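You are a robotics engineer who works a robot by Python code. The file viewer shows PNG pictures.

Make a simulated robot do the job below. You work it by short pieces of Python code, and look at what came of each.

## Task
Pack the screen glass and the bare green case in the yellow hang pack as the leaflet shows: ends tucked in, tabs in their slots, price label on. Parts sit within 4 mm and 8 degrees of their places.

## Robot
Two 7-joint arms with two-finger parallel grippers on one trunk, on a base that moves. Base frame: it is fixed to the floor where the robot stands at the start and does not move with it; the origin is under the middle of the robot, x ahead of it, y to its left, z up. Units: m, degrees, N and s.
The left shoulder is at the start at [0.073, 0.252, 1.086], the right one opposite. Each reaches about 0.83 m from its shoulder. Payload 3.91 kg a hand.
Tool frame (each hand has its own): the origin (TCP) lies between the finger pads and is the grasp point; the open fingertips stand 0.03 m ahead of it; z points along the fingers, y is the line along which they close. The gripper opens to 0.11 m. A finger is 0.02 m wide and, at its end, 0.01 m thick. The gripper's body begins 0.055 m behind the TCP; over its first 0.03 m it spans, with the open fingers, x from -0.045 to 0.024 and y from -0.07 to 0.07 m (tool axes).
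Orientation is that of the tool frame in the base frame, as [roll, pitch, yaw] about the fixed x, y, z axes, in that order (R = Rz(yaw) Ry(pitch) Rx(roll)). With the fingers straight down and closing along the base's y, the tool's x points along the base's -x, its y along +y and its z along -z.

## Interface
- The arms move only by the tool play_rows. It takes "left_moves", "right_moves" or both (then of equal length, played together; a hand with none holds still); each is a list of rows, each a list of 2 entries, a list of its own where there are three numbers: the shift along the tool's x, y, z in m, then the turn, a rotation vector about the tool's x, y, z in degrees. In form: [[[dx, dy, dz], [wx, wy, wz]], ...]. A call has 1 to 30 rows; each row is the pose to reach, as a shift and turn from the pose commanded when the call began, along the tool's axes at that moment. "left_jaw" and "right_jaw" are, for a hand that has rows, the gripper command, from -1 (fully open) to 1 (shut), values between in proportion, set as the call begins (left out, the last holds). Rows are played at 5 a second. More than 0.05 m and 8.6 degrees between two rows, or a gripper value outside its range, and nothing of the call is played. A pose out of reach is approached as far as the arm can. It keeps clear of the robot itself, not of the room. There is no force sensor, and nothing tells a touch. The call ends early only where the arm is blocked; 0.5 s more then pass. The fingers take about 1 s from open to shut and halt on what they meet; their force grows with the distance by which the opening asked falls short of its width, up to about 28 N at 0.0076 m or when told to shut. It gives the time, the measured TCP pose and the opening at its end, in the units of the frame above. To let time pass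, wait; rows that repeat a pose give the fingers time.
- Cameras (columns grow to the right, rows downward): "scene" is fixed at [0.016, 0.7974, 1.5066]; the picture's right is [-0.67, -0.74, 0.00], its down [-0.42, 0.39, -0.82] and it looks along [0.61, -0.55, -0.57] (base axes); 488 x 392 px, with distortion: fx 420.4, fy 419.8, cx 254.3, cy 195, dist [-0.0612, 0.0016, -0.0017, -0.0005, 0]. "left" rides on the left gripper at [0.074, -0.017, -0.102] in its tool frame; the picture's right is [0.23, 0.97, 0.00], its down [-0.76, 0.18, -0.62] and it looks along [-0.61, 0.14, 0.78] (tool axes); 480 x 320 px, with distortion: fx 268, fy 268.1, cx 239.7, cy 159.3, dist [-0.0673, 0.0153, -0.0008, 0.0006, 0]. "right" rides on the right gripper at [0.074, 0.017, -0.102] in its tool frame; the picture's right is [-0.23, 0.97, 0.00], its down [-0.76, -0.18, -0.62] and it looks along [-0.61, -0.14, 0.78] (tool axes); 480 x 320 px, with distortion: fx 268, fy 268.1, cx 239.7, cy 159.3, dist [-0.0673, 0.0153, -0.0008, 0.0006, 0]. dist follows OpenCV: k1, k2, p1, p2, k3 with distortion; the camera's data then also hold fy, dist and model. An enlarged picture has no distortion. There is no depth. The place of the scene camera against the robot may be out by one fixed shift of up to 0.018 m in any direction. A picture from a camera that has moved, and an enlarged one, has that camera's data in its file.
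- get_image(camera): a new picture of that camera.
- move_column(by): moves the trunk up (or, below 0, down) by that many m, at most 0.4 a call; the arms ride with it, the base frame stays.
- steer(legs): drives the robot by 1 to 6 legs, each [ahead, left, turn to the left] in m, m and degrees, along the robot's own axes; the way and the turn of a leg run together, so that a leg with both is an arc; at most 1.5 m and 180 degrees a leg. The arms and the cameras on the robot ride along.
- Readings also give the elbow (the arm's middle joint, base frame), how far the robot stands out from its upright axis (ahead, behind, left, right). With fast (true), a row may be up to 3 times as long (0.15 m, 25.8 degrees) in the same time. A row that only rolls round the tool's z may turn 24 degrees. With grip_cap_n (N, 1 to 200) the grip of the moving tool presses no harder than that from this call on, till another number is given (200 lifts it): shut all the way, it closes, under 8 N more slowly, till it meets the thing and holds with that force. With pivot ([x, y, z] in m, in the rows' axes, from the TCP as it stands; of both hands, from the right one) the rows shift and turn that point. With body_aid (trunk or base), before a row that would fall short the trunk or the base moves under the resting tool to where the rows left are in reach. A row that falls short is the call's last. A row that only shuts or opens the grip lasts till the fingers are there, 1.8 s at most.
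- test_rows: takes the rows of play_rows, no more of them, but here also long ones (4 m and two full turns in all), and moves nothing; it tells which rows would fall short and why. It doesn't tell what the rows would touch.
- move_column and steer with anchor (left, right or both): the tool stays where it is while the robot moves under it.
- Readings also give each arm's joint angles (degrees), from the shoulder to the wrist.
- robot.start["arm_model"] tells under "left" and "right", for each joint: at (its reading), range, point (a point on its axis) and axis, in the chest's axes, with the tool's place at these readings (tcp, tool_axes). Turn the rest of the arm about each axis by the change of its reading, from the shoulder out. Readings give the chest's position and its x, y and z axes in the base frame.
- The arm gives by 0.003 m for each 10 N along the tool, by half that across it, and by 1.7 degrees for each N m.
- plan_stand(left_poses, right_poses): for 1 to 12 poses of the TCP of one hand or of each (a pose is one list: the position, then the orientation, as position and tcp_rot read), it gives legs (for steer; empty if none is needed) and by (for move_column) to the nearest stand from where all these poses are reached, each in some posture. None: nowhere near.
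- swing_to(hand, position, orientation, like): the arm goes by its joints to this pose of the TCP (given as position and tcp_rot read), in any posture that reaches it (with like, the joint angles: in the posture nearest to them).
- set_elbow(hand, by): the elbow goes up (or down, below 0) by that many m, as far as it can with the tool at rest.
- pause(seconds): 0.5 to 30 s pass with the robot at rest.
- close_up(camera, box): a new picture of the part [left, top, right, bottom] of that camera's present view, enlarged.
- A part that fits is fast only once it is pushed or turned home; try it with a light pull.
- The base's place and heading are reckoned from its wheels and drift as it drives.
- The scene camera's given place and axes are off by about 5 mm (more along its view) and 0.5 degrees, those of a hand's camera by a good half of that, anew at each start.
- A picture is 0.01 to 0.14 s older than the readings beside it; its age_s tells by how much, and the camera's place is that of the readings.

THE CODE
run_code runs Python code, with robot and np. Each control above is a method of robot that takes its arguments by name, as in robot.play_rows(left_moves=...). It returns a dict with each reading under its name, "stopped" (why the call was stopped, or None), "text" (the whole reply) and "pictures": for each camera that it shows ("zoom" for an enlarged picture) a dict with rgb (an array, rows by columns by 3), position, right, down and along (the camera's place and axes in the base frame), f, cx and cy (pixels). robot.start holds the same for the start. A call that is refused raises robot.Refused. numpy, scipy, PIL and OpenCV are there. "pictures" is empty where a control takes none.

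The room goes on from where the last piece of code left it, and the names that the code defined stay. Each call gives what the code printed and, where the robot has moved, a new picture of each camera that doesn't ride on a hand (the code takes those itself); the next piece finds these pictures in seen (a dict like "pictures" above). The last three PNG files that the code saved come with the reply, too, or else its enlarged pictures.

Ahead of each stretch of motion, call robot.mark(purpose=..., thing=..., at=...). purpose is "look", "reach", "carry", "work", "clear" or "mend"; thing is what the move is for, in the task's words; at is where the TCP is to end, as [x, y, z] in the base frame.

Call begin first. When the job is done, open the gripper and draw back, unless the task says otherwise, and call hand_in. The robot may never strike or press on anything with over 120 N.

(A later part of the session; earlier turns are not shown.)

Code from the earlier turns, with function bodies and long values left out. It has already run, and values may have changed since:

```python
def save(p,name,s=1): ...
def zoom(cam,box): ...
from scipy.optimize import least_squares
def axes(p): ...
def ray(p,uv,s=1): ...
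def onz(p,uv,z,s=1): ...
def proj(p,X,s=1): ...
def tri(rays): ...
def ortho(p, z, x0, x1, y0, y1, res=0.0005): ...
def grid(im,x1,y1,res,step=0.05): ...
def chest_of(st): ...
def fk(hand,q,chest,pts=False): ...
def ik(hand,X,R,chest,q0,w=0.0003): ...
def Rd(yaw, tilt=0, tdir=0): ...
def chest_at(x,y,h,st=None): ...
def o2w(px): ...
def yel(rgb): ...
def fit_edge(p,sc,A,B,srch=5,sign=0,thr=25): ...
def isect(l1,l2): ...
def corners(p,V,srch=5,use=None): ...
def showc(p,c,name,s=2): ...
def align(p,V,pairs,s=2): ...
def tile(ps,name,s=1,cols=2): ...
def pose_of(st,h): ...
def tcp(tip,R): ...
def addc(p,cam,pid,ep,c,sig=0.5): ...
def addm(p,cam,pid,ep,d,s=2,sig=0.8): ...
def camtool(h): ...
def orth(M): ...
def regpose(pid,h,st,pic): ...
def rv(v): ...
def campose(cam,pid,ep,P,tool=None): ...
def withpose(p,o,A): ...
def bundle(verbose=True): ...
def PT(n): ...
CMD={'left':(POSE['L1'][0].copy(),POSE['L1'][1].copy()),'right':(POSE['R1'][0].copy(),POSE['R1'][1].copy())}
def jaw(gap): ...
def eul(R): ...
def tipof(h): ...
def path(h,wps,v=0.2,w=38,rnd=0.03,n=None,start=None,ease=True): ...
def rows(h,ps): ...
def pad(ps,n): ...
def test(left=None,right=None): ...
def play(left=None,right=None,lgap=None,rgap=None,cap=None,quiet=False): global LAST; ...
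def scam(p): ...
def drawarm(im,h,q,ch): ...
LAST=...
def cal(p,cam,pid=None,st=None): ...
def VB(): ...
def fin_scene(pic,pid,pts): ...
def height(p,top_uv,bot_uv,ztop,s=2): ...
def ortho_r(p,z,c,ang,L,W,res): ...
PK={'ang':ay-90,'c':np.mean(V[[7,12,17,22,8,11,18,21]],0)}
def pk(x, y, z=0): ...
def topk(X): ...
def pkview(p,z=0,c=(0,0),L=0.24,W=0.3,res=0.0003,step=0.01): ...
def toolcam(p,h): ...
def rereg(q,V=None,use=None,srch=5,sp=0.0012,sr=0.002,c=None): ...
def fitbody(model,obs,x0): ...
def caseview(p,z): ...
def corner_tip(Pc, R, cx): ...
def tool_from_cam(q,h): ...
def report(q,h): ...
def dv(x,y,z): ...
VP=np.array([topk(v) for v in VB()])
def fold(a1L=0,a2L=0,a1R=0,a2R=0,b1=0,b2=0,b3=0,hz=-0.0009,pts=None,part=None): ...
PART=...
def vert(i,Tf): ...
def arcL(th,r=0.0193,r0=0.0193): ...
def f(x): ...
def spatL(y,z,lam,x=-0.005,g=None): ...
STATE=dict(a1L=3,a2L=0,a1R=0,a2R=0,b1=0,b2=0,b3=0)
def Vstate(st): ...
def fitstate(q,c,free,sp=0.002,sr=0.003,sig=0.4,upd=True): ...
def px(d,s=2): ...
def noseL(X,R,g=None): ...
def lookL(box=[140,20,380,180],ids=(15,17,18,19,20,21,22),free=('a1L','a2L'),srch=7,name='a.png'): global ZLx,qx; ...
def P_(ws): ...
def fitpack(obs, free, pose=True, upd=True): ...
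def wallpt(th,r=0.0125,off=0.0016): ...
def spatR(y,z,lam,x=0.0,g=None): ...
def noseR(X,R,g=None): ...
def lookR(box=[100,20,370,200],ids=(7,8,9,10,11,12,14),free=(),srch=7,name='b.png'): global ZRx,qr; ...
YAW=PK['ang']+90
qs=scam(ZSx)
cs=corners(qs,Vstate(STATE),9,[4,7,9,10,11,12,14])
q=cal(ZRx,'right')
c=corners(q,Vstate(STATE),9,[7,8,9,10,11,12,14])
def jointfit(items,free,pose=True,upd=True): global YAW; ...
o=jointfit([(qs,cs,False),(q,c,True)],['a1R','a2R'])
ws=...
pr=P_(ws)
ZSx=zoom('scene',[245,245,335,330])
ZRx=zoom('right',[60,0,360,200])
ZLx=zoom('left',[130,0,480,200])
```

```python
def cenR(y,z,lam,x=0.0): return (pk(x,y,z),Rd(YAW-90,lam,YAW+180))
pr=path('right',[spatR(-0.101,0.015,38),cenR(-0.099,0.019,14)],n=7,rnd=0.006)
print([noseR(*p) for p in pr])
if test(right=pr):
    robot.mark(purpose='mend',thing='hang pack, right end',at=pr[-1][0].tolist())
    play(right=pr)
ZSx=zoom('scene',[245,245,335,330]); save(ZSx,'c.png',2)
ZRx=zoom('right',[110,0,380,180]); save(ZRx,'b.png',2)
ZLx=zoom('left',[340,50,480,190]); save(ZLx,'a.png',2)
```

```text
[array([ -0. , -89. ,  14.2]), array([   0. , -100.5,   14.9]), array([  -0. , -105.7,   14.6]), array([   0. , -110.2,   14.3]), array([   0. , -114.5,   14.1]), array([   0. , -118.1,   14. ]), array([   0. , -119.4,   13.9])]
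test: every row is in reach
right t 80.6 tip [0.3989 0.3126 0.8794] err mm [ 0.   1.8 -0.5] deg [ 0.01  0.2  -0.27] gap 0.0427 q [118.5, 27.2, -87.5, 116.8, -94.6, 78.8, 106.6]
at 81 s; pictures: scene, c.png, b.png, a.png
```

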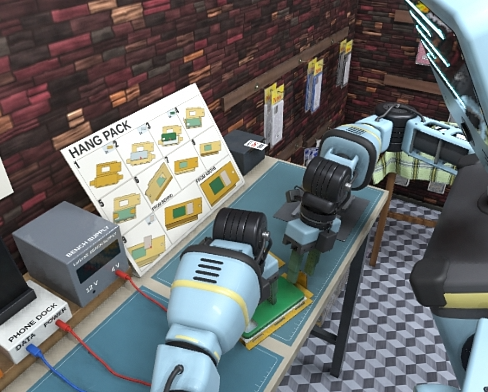

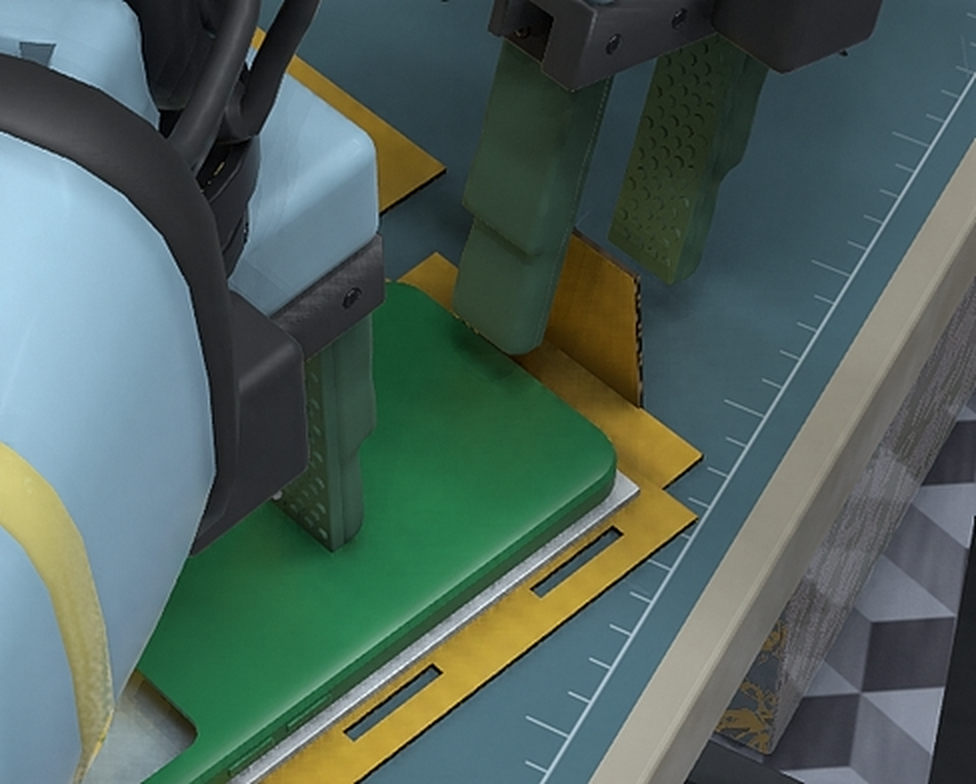

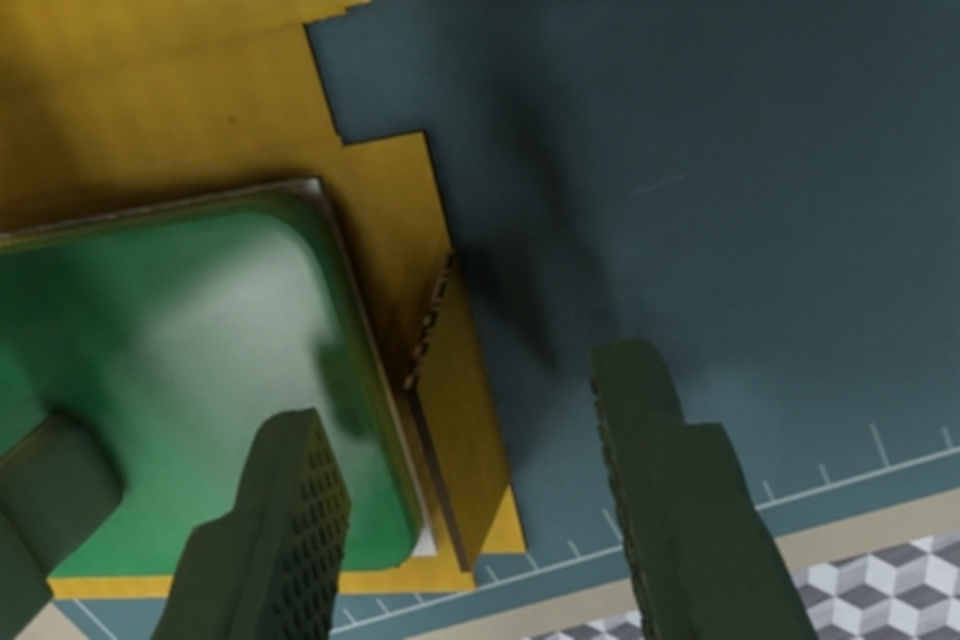

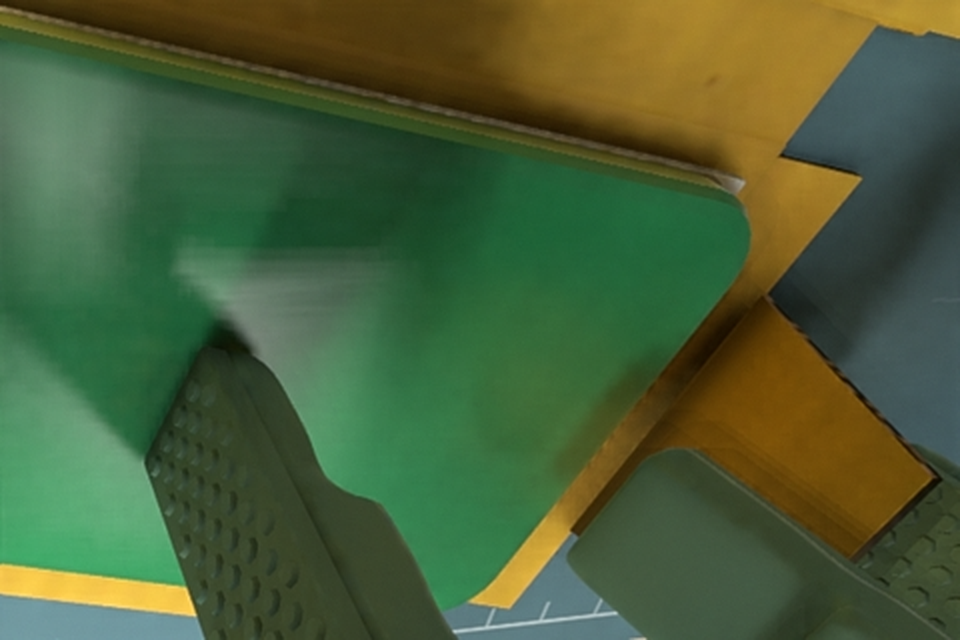

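```python
STATE.update(a1R=8,a2R=82)
qs=scam(ZSx); q=cal(ZRx,'right')
o=jointfit([(qs,px({14:(697,517),12:(702,457),7:(438,252),4:(445,169),10:(635,278),9:(574,234),11:(637,406)}),False),(q,px({7:(424,131),12:(526,552),14:(476,591),9:(404,388),10:(461,571)}),True)],['a1R','a2R'])
XR,RRm=report(o[1],'right')
Tf=fold(**STATE); print([(Tf['tR'][0]@np.array([0,y,-.0009])+Tf['tR'][1])*1000 for y in (-.0972,-.1332)])
```

```text
pack shift mm [0.2 0.6] deg -0.12 {'a1R': 1.7, 'a2R': 85.7} maxres px 26.1
right tip in pack mm [  0.1 -98.5  19.3] minus cmd [0.1 1.1 0.3] rot [ 0.06  0.09 -0.22]
[array([  0.    , -97.194 ,  -0.4902]), array([  0.    , -98.8237,  35.4728])]
at 81 s; pictures: none, as the robot has not moved
```

```python
o=jointfit([(qs,px({14:(697,517),12:(702,457),7:(438,252),4:(445,169),10:(635,278),11:(637,406)}),False),(q,px({7:(424,131),12:(526,552),14:(476,591),9:(404,388),10:(461,571)}),True)],['a1R','a2R'])
XR,RRm=report(o[1],'right'); CMD['right']=(XR,RRm)
def holdflap(a1,lam,d=0.017):
    a=np.radians(a1); l=np.radians(lam)
    return cenR(-0.0832-0.014*np.cos(a)-d*np.sin(l),-0.0009+0.014*np.sin(a)+d*np.cos(l),lam)
pr=P_([holdflap(2,12)])
pr2=P_([holdflap(a,l) for a,l in ((10,12),(22,12),(35,13),(48,14),(61,15),(73,15),(82,15))])
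test(right=pr+pr2)
```

```text
pack shift mm [0.  0.1] deg 0.04 {'a1R': 2.3, 'a2R': 85.1} maxres px 1.8
right tip in pack mm [  0.1 -98.5  19.4] minus cmd [0.2 1.1 0.4] rot [ 0.05  0.09 -0.2 ]
test: every row is in reach
at 81 s; pictures: scene
```

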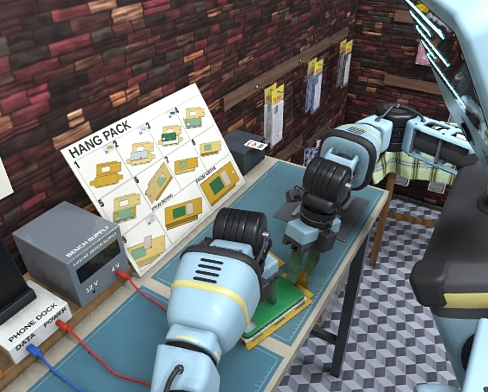

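```python
robot.mark(purpose='work',thing='hang pack, right end',at=pr2[-1][0].tolist())
play(right=pr*2); r=play(right=pr,rgap=0.0,cap=12)
if 0.0<r['right_finger_gap']<0.004 or True:
    play(right=pr2)
ZSx=zoom('scene',[245,245,335,330]); save(ZSx,'c.png',2)
ZRx=zoom('right',[80,0,380,200]); save(ZRx,'b.png',2)
ZLx=zoom('left',[130,0,480,200]); save(ZLx,'a.png',2)
```

```text
right t 81.0 tip [0.3983 0.3097 0.8763] err mm [-0.6  0.  -0.8] deg [-0.1   0.1   0.22] gap 0.0427 q [118.9, 26.1, -88.1, 116.0, -94.1, 80.3, 106.3]
right t 83.4 tip [0.3992 0.3102 0.8771] err mm [0.2 0.6 0. ] deg [-0.3  -0.19  0.22] gap 0.0011 q [118.9, 26.1, -88.1, 116.0, -94.1, 80.5, 106.4]
right t 85.1 tip [0.4001 0.3193 0.89  ] err mm [ 0.8 -1.3 -0.2] deg [-0.6   0.01  0.22] gap 0.0011 q [120.0, 26.1, -87.2, 115.7, -93.3, 78.6, 106.3]
at 85 s; pictures: scene, c.png, b.png, a.png
```

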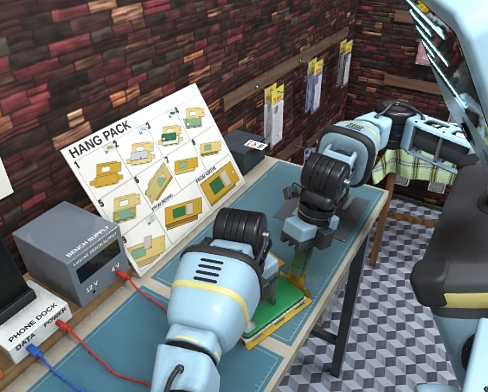

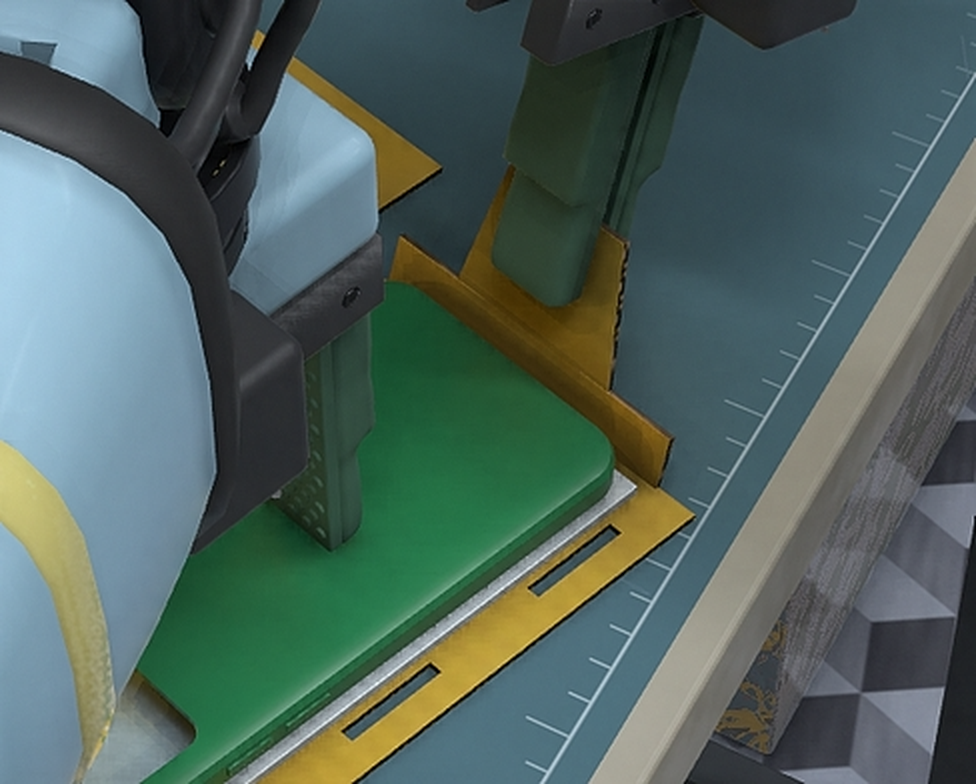

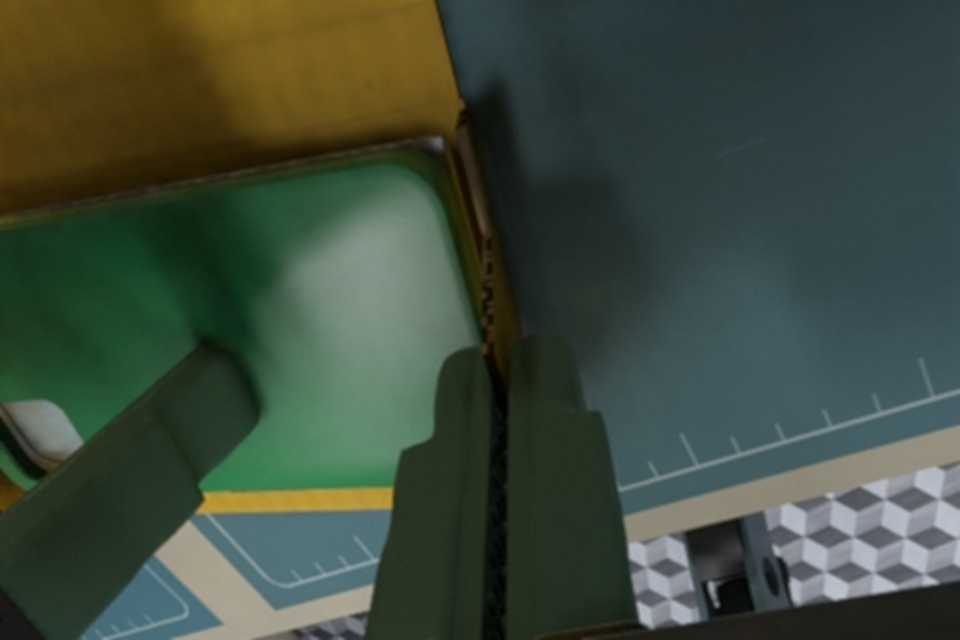

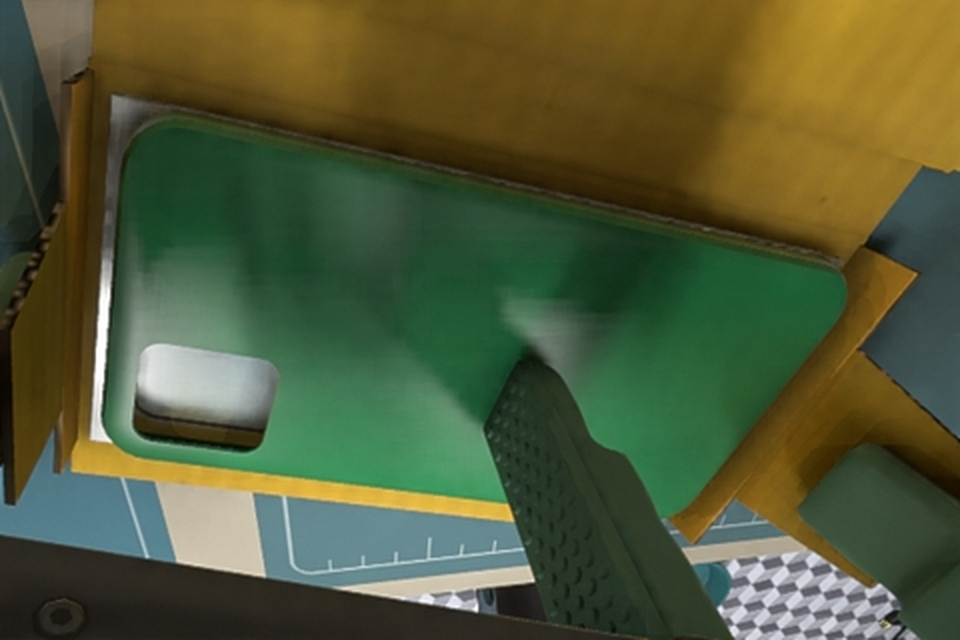

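```python
GR=0.044
robot.mark(purpose='work',thing='hang pack, right end',at=tcp(*spatR(-0.1,0.007,45)).tolist())
pr=[CMD['right']]+path('right',[cenR(-0.092,0.027,24),spatR(-0.101,0.0075,45)],n=6,rnd=0.006)
print([noseR(*p) for p in pr])
play(right=pr,rgap=GR)
ZSx=zoom('scene',[245,245,335,330]); save(ZSx,'c.png',2)
ZRx=zoom('right',[80,0,380,200]); save(ZRx,'b.png',2)
ZLx=zoom('left',[130,0,480,200]); save(ZLx,'a.png',2)
```

```text
[array([  -0. , -110.8,   23.7]), array([   0. , -111.2,   22.2]), array([  -0. , -112. ,   18.4]), array([  -0. , -109.2,   14.9]), array([  -0. , -105.8,   11.6]), array([   0. , -102.4,    8.6]), array([  -0. , -101. ,    7.5])]
right t 87.6 tip [0.4003 0.325  0.8842] err mm [ 0.9 -0.1  0.1] deg [0.2  0.09 0.12] gap 0.0442 q [105.2, 43.4, -83.1, 128.1, -110.3, 49.6, 103.3]
at 88 s; pictures: scene, c.png, b.png, a.png
```

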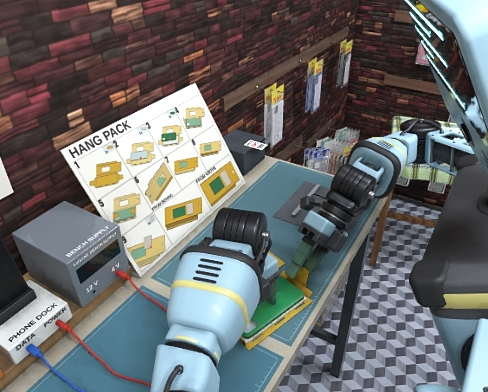

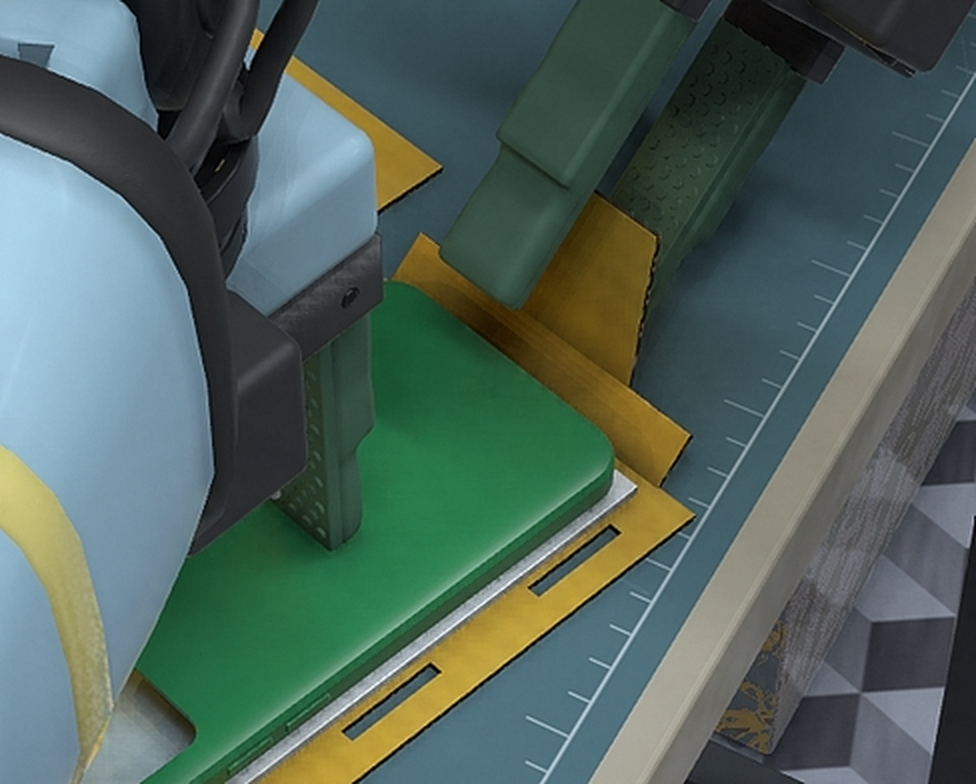

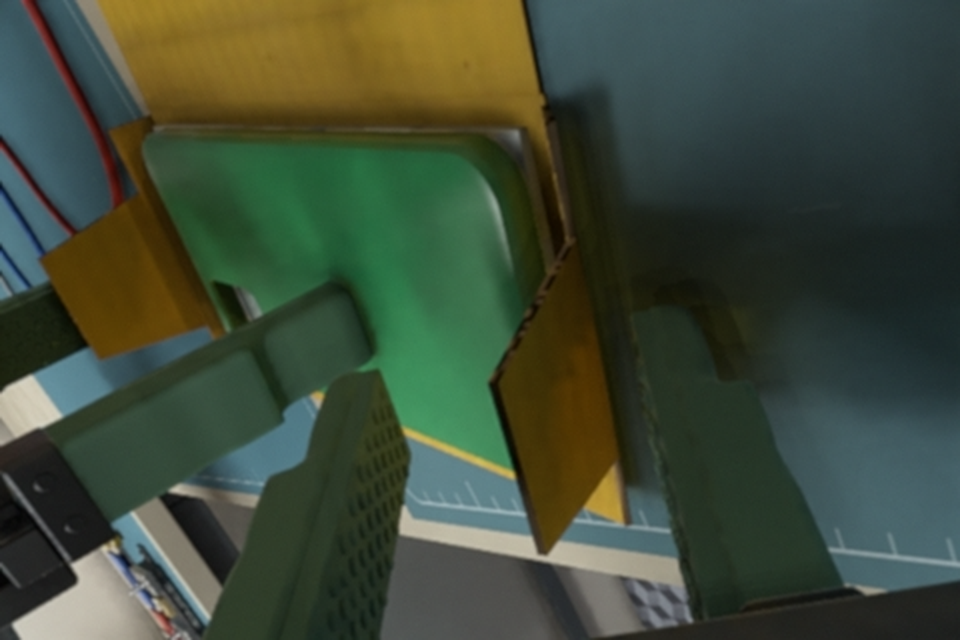

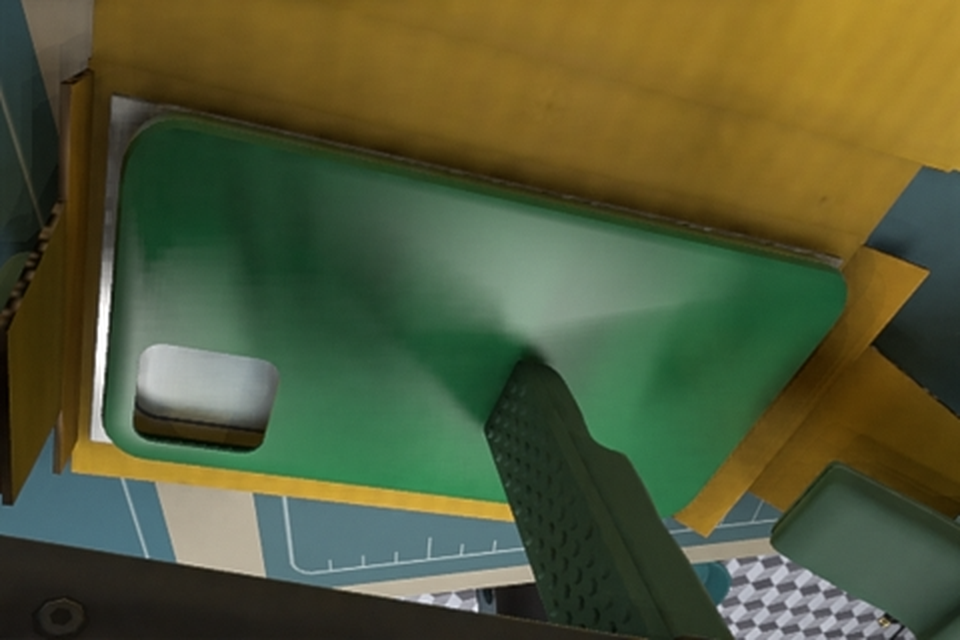

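```python
STATE.update(a1R=45,a2R=25)
qs=scam(ZSx); q=cal(ZRx,'right'); ql=cal(ZLx,'left')
o=jointfit([(qs,px({14:(695,517),12:(689,435),7:(421,233),4:(441,168),10:(655,236),11:(631,387)}),False),(q,px({7:(547,117),10:(538,553),9:(490,384),8:(567,240),('wR',-.0414,-.0972,-.0018):(628,523)}),True),(ql,px({15:(71,472),7:(928,272),12:(707,537),8:(875,348)}),True)],['a1R','a2R'])
XR,RRm=report(o[1],'right'); print(noseR(XR,RRm)); XL,RLm=report(o[2],'left'); print(noseL(XL,RLm))
tile([caseview(o[2],0.011),caseview(qs,0.011),caseview(o[2],0.0022)],'a.png',1,2)
```

```text
pack shift mm [0.5 0.1] deg 0.2 {'a1R': 42.6, 'a2R': 25.8} maxres px 3.1
right tip in pack mm [  0.  -86.6  23.2] minus cmd [ 0.8 -1.   0.2] rot [0.04 0.02 0.32]
[   0.  -102.1    7.7]
left tip in pack mm [-3.3 38.   7.2] minus cmd [0.2 1.  3. ] rot [-0.41 -0.16 -0.1 ]
[-3.  85.3  3. ]
at 88 s; pictures: a.png
```

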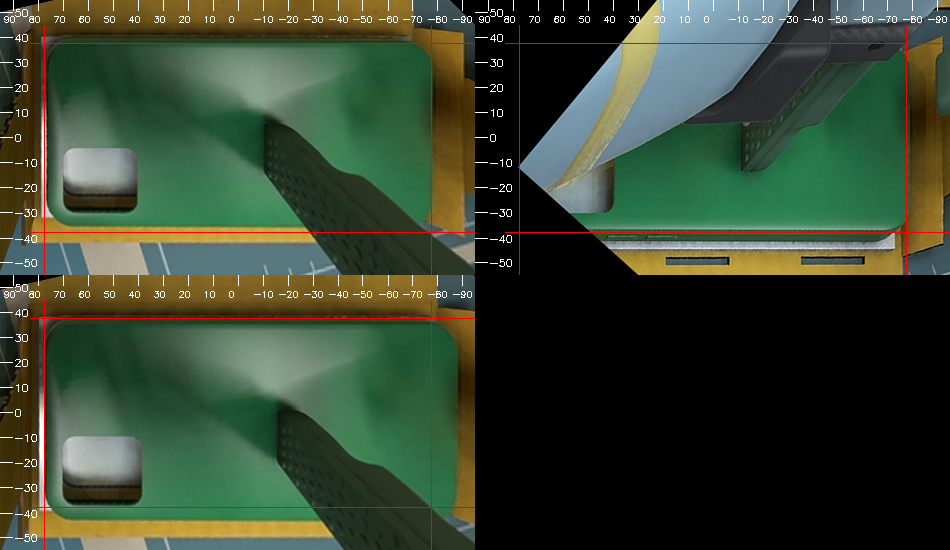

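```python
CMD['right']=(XR,RRm)
ws=[spatR(-0.096,0.0065,45)]
for th in (46,60,75,90,103,116):
    y,z=wallpt(th,0.0105); ws.append(spatR(-y+(0.001 if th>100 else 0.0003),z+0.001,45))
pr=P_(ws); print([noseR(*p) for p in pr])
robot.mark(purpose='work',thing='hang pack, right end',at=pr[-1][0].tolist())
play(right=pr)
ZSx=zoom('scene',[245,245,335,330]); save(ZSx,'c.png',2)
ZRx=zoom('right',[80,0,380,200]); save(ZRx,'b.png',2)
ZLx=zoom('left',[130,0,480,200]); save(ZLx,'a.png',2)
```

```text
[array([ -0. , -96. ,   6.5]), array([  0. , -91.3,   6.5]), array([ -0. , -89.5,   8.4]), array([ -0. , -87.2,   9.8]), array([  0. , -84.5,  10.6]), array([ -0. , -81.4,  10.7]), array([  0. , -79. ,  10.2])]
right t 89.4 tip [0.4014 0.3459 0.8858] err mm [ 0.7 -0.9 -0.7] deg [-0.6   0.01 -0.18] gap 0.0448 q [105.7, 38.8, -82.7, 125.5, -111.2, 51.7, 105.2]
at 89 s; pictures: scene, c.png, b.png, a.png
```

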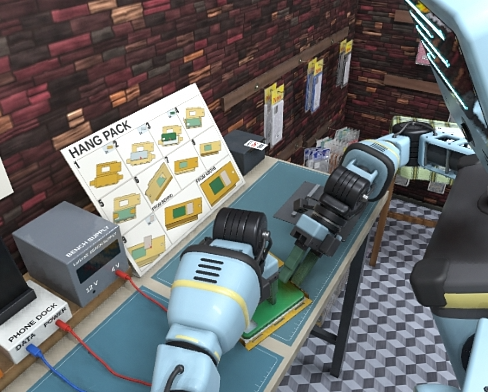

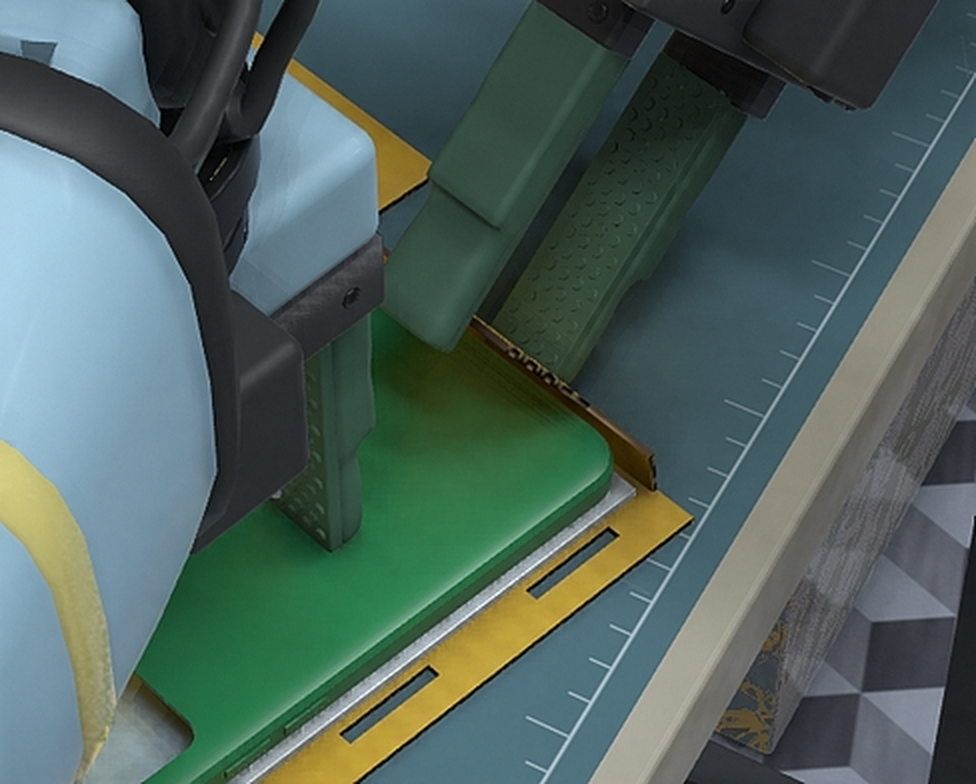

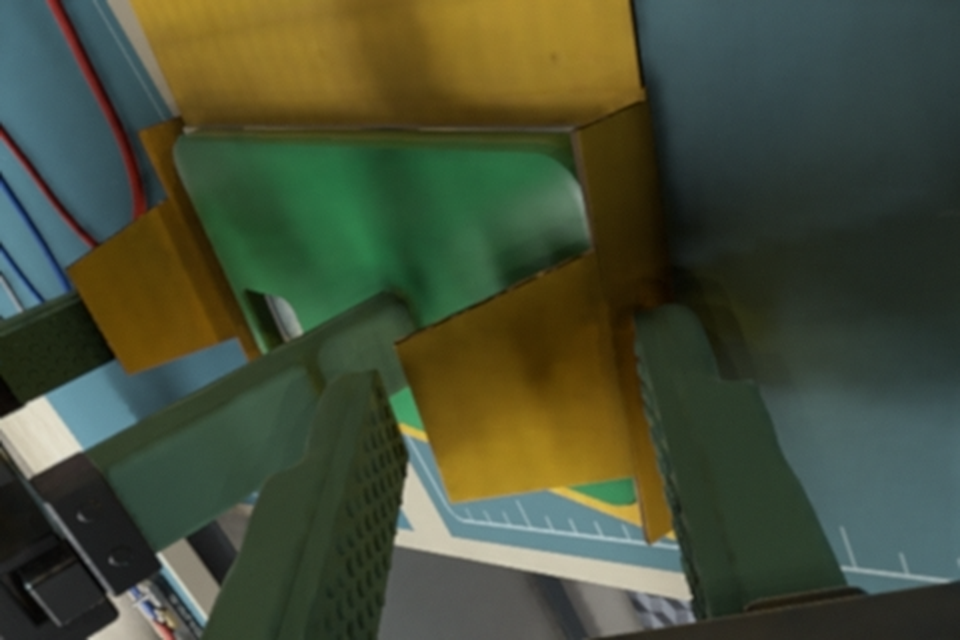

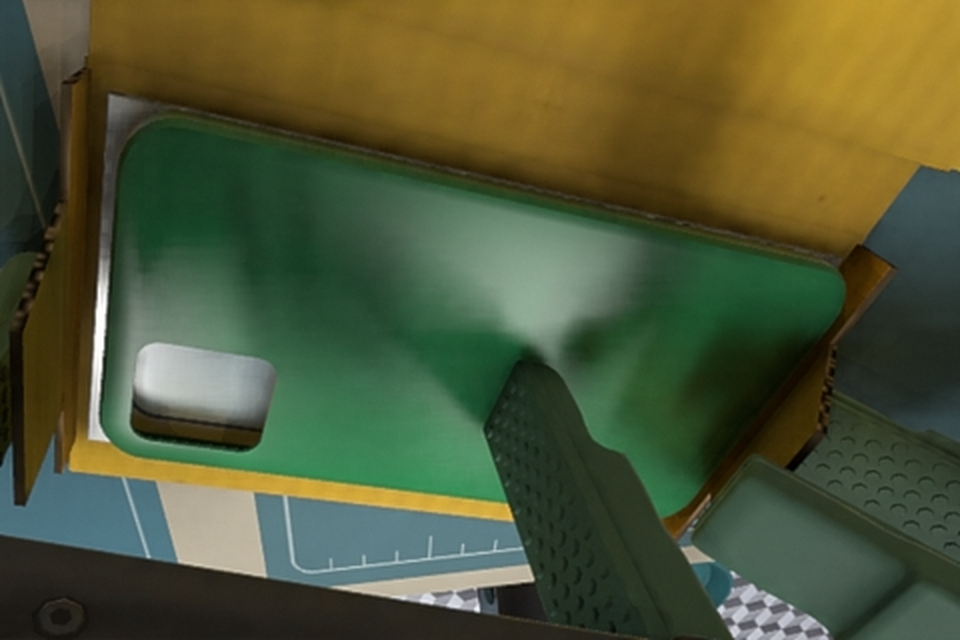

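```python
STATE.update(a1R=105,a2R=26,a1L=88,a2L=3)
qs=scam(ZSx); q=cal(ZRx,'right'); ql=cal(ZLx,'left')
o=jointfit([(qs,px({14:(692,520),12:(648,459),('base',-.045,-.0675,0):(620,538),('base',-.041,-.042,0):(528,590),('base',-.045,.0125,0):(350,743)}),False),(q,px({('wR',.0415,-.0972,-.0018):(579,129),('tR',.017,-.1332,-.0018):(397,345),('tR',-.017,-.1332,-.0018):(449,502),('wR',-.0414,-.0972,-.0018):(652,543),22:(141,132),20:(70,271),19:(128,375)}),True),(ql,px({15:(69,472),7:(893,268),20:(20,333),19:(27,503)}),True)],['a1R','a2R','a1L','a2L'])
XR,RRm=report(o[1],'right'); print(noseR(XR,RRm)); XL,RLm=report(o[2],'left'); print(noseL(XL,RLm))
```

```text
pack shift mm [-0.5  0.8] deg 0.04 {'a1R': 101.2, 'a2R': 25.1, 'a1L': 87.1, 'a2L': 1.0} maxres px 2.5
right tip in pack mm [  0.6 -66.8  25.8] minus cmd [ 0.1 -2.5 -0. ] rot [-0.6   0.02 -0.22]
[  0.5 -82.5  10.4]
left tip in pack mm [-3.2 37.3  7.5] minus cmd [-0.2  1.1  3.3] rot [-0.14 -0.11 -0.16]
[-2.8 84.6  3.5]
at 89 s; pictures: none, as the robot has not moved
```

```python
def frontL(x,y,z,mu,lam=0.0):
    # lower (near) tip edge centre at (x,y,z); body leaning toward the robot by mu, to the left by lam
    R=rv(np.radians(lam)*np.array([-np.cos(np.radians(PK['ang'])),-np.sin(np.radians(PK['ang'])),0]))@Rd(YAW-90,mu,YAW+90)
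    return (pk(x,y,z)+0.0095*R[:,0],R)
chk=chest_of(LAST)
for w in (frontL(-0.012,0,0.014,45),frontL(-0.012,0,0.014,55),frontL(-0.012,0,0.014,62),frontL(-0.065,0,0.014,55),frontL(-0.05,0,0.003,55),frontL(-0.05,0,0.003,35)):
    q_,e=ik('left',tcp(*w),w[1],chk,np.array(LAST['left_joint angles'])); P7=fk('left',q_,chk,True)[2]; print(q_.round(0),round(e,3),'elbow',P7[3].round(2),'wrist',P7[5].round(2))
for mu in (45,55):
    pl=P_([frontL(-0.003,0.04,0.03,5),frontL(-0.012,0.03,0.03,mu),frontL(-0.065,0.0,0.02,mu)])
    print(robot.test_rows(left_moves=rows('left',pl))['text'])
print(LAST['text'])
```

```text
[ 100.   36.  -83.  141. -149.   94.   81.] 0.0 elbow [0.2  0.72 0.99] wrist [0.24 0.41 1.04]
[ 108.   36.  -98.  143. -163.   91.   92.] 0.733 elbow [0.21 0.72 1.02] wrist [0.22 0.41 1.01]
[ 154.    2. -146.  143. -163.   81.  152.] 1.292 elbow [0.27 0.55 1.25] wrist [0.21 0.41 0.98]
[ 102.   29.  -96.  143. -163.  104.   92.] 5.114 elbow [0.23 0.69 0.99] wrist [0.21 0.38 1.  ]
[ 113.   31. -108.  143. -163.   95.  101.] 3.566 elbow [0.23 0.7  1.04] wrist [0.21 0.39 0.99]
[  99.   36.  -79.  143. -138.   99.   81.] 0.013 elbow [0.2  0.72 0.99] wrist [0.23 0.41 1.05]
left hand would fall short: row 3 (row 3: joint 4 at its end (1 is at the shoulder); short by 0.053 m and 0.0 degrees; the last pose is in reach with the trunk moved by 0.1 m; with body_aid the robot looks for a place from which the rows are in reach)
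left hand would fall short: row 2, 3 (row 2: joint 4 at its end (1 is at the shoulder); short by 0.006 m and 6.0 degrees; the last pose is in reach with the trunk moved by 0.1 m; with body_aid the robot looks for a place from which the rows are in reach)
time: 89.4
left_position: [0.4, 0.4513, 0.8986]
left_tcp_rot: [175.1, -0.1, -1.8]
left_finger_gap: 0.0954
left_joint angles: [109.0, 34.2, -76.5, 110.2, -93.9, 95.6, 57.9]
left_elbow: [0.2204, 0.7143, 1.0383]
right_position: [0.4009, 0.3249, 0.9072]
right_tcp_rot: [-135.6, 0.0, -1.5]
right_finger_gap: 0.0448
right_joint angles: [105.7, 38.8, -82.7, 125.5, -111.2, 51.7, 105.2]
right_elbow: [0.4241, -0.1116, 1.0233]
right joints allow a turn about the tool's z of: [110.0, -350.0]
trunk travel left (down, up): [-0.354, 0.16]
robot x, y, heading: [-0.0205, 0.2184, 15.0]
stands out: [0.568, 0.306, 0.483, 0.504]
chest position: [0.0328, 0.2331, 1.1002]
chest axes: [[0.8326, 0.2236, -0.5066], [-0.2592, 0.9658, 0.0003], [0.4894, 0.131, 0.8622]]
at 89 s; pictures: scene
```

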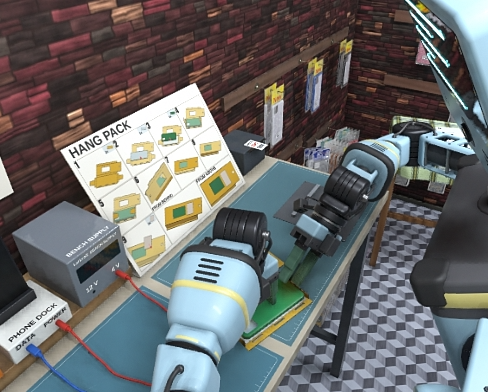

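```python
pr=P_([spatR(-0.0775,0.0102,45),spatR(-0.0765,0.0102,45),spatR(-0.080,0.015,45),spatR(-0.079,0.021,45),spatR(-0.073,0.023,45),spatR(-0.0675,0.0215,45),spatR(-0.0665,0.0195,45)])
if test(right=pr):
    robot.mark(purpose='work',thing='hang pack, right tuck flap',at=pr[-1][0].tolist())
    play(right=pr)
ZSx=zoom('scene',[245,245,335,330]); save(ZSx,'c.png',2)
ZRx=zoom('right',[80,0,380,200]); save(ZRx,'b.png',2)
ZLx=zoom('left',[130,0,480,200]); save(ZLx,'a.png',2)
```

```text
test: every row is in reach
right t 91.1 tip [0.3998 0.3573 0.8965] err mm [-0.8 -2.8  0.8] deg [-0.79  0.32 -0.12] gap 0.0444 q [107.4, 36.5, -82.7, 124.1, -110.2, 52.5, 106.4]
at 92 s; pictures: scene, c.png, b.png, a.png
```

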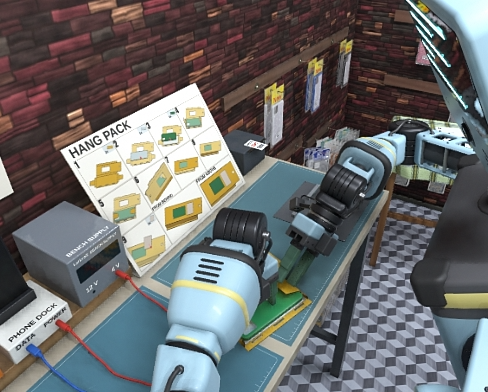

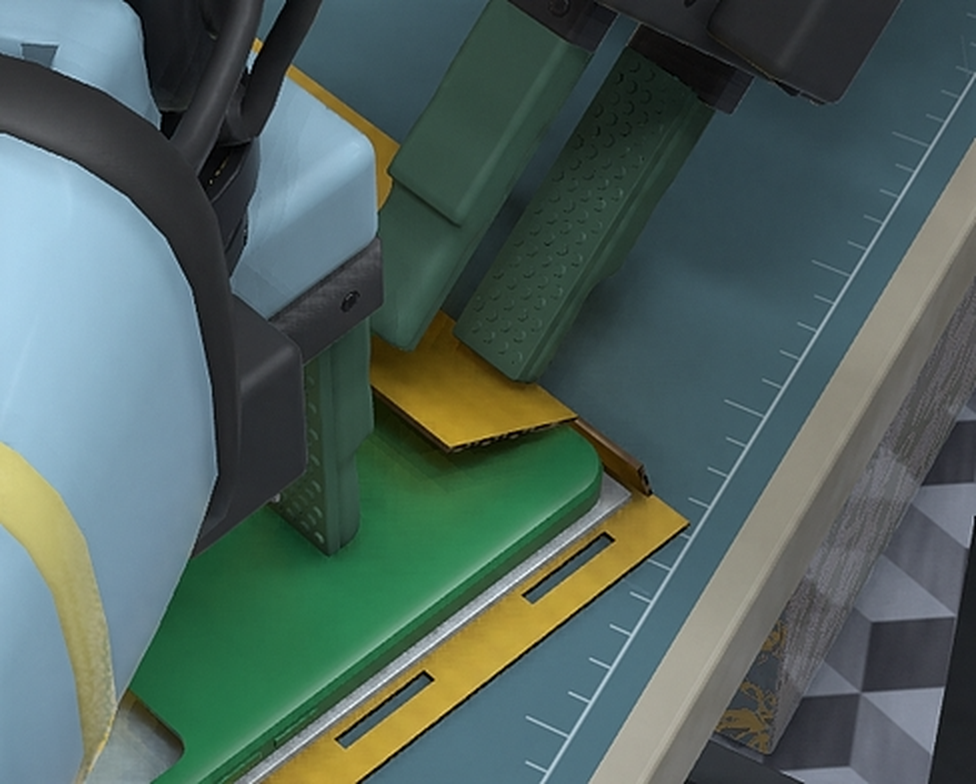

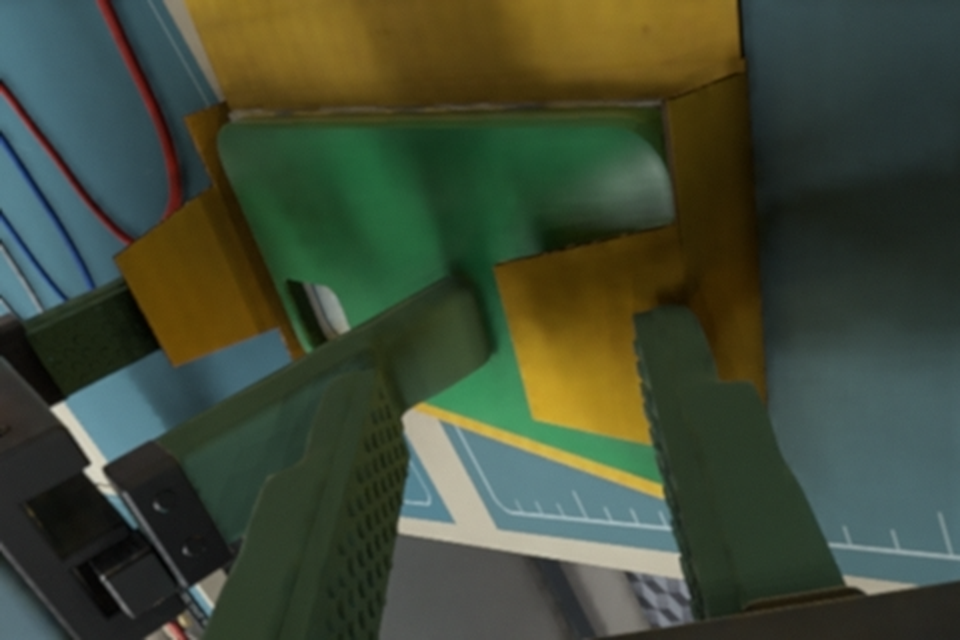

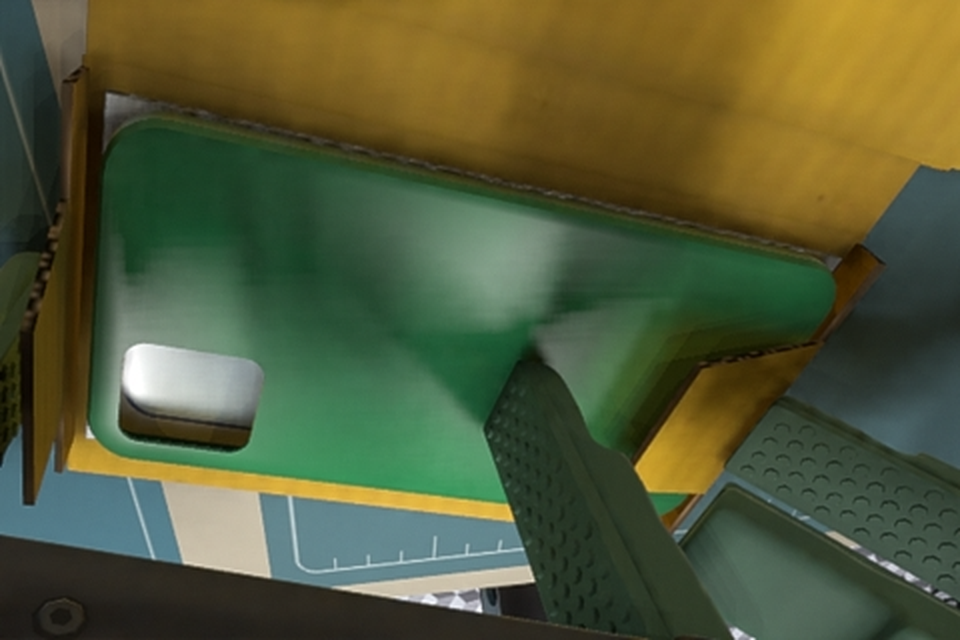

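```python
STATE.update(a1R=112,a2R=50,a1L=92,a2L=1)
qs=scam(ZSx); q=cal(ZRx,'right'); ql=cal(ZLx,'left')
o=jointfit([(qs,px({14:(689,524),12:(638,468),('base',-.045,-.0675,0):(615,542),('base',-.041,-.042,0):(523,594),('base',-.045,.0125,0):(345,747),('tR',-.017,-.1332,-.0018):(451,446),('tR',-.023,-.0972,-.0018):(578,417)}),False),(q,px({('wR',.0415,-.0972,-.0018):(669,100),('tR',.017,-.1332,-.0018):(498,266),('tR',-.017,-.1332,-.0018):(533,421),22:(187,117),20:(118,260),19:(174,367)}),True),(ql,px({15:(68,471),('tR',.017,-.1332,-.0018):(704,369),20:(31,333),19:(37,503)}),True)],['a1R','a2R','a1L','a2L'])
XR,RRm=report(o[1],'right'); print(noseR(XR,RRm)); XL,RLm=report(o[2],'left'); print(noseL(XL,RLm))
tile([caseview(o[2],0.011),caseview(qs,0.011),caseview(o[2],0.0022),caseview(qs,0.0022)],'a.png',1,2)
```

```text
pack shift mm [-0.2  1.5] deg 0.08 {'a1R': 110.0, 'a2R': 52.3, 'a1L': 90.6, 'a2L': -0.4} maxres px 2.0
right tip in pack mm [ -0.  -55.2  35.3] minus cmd [-0.3 -2.8  0.3] rot [-0.76  0.22 -0.22]
[ -0.2 -71.   20. ]
left tip in pack mm [-3.  36.7  8.3] minus cmd [-0.3  2.   4.1] rot [ 0.02 -0.12 -0.23]
[-2.5 84.   4.4]
at 92 s; pictures: a.png
```

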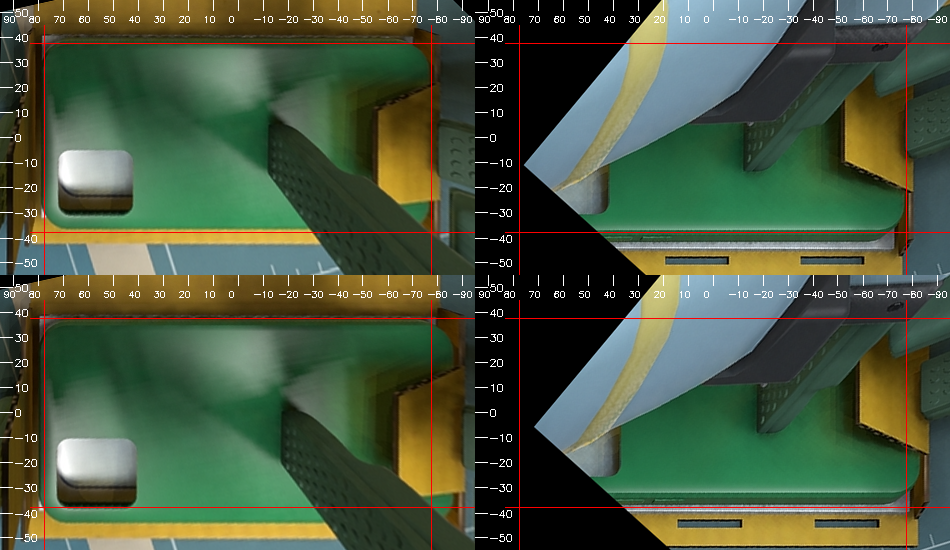

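```python
CMD['right']=(XR+dv(0,0.0012,0),RRm)
X,R=CMD['right']; GR=0.020
robot.mark(purpose='work',thing='hang pack, right tuck flap',at=tcp(*spatR(-0.073,0.0178,45)).tolist())
play(right=[(X+dv(0,-0.001,0.003),R),(X+dv(0,0.0,0.003),R)],rgap=GR); print(noseR(*CMD['right']))
pr=P_([spatR(-0.0595,0.026,45),spatR(-0.061,0.0215,45),spatR(-0.064,0.0188,45),spatR(-0.068,0.0178,45),spatR(-0.073,0.0175,45)])
play(right=pr)
ZSx=zoom('scene',[245,245,335,330]); save(ZSx,'c.png',2)
ZRx=zoom('right',[80,0,380,200]); save(ZRx,'b.png',2)
ZLx=zoom('left',[130,0,480,200]); save(ZLx,'a.png',2)
```

```text
right t 92.5 tip [0.4    0.3618 0.8988] err mm [-0.5  2.7 -0.7] deg [ 0.76 -0.12 -0.11] gap 0.0309 q [107.2, 36.3, -82.4, 124.2, -110.9, 52.1, 106.9]
[ -0.1 -61.2  31.4]
right t 94.3 tip [0.3991 0.353  0.8889] err mm [-1.1  5.6  2.9] deg [ 1.4  -0.23  0.2 ] gap 0.0183 q [104.8, 38.7, -82.5, 125.3, -112.2, 49.9, 104.9]
at 94 s; pictures: scene, c.png, b.png, a.png
```

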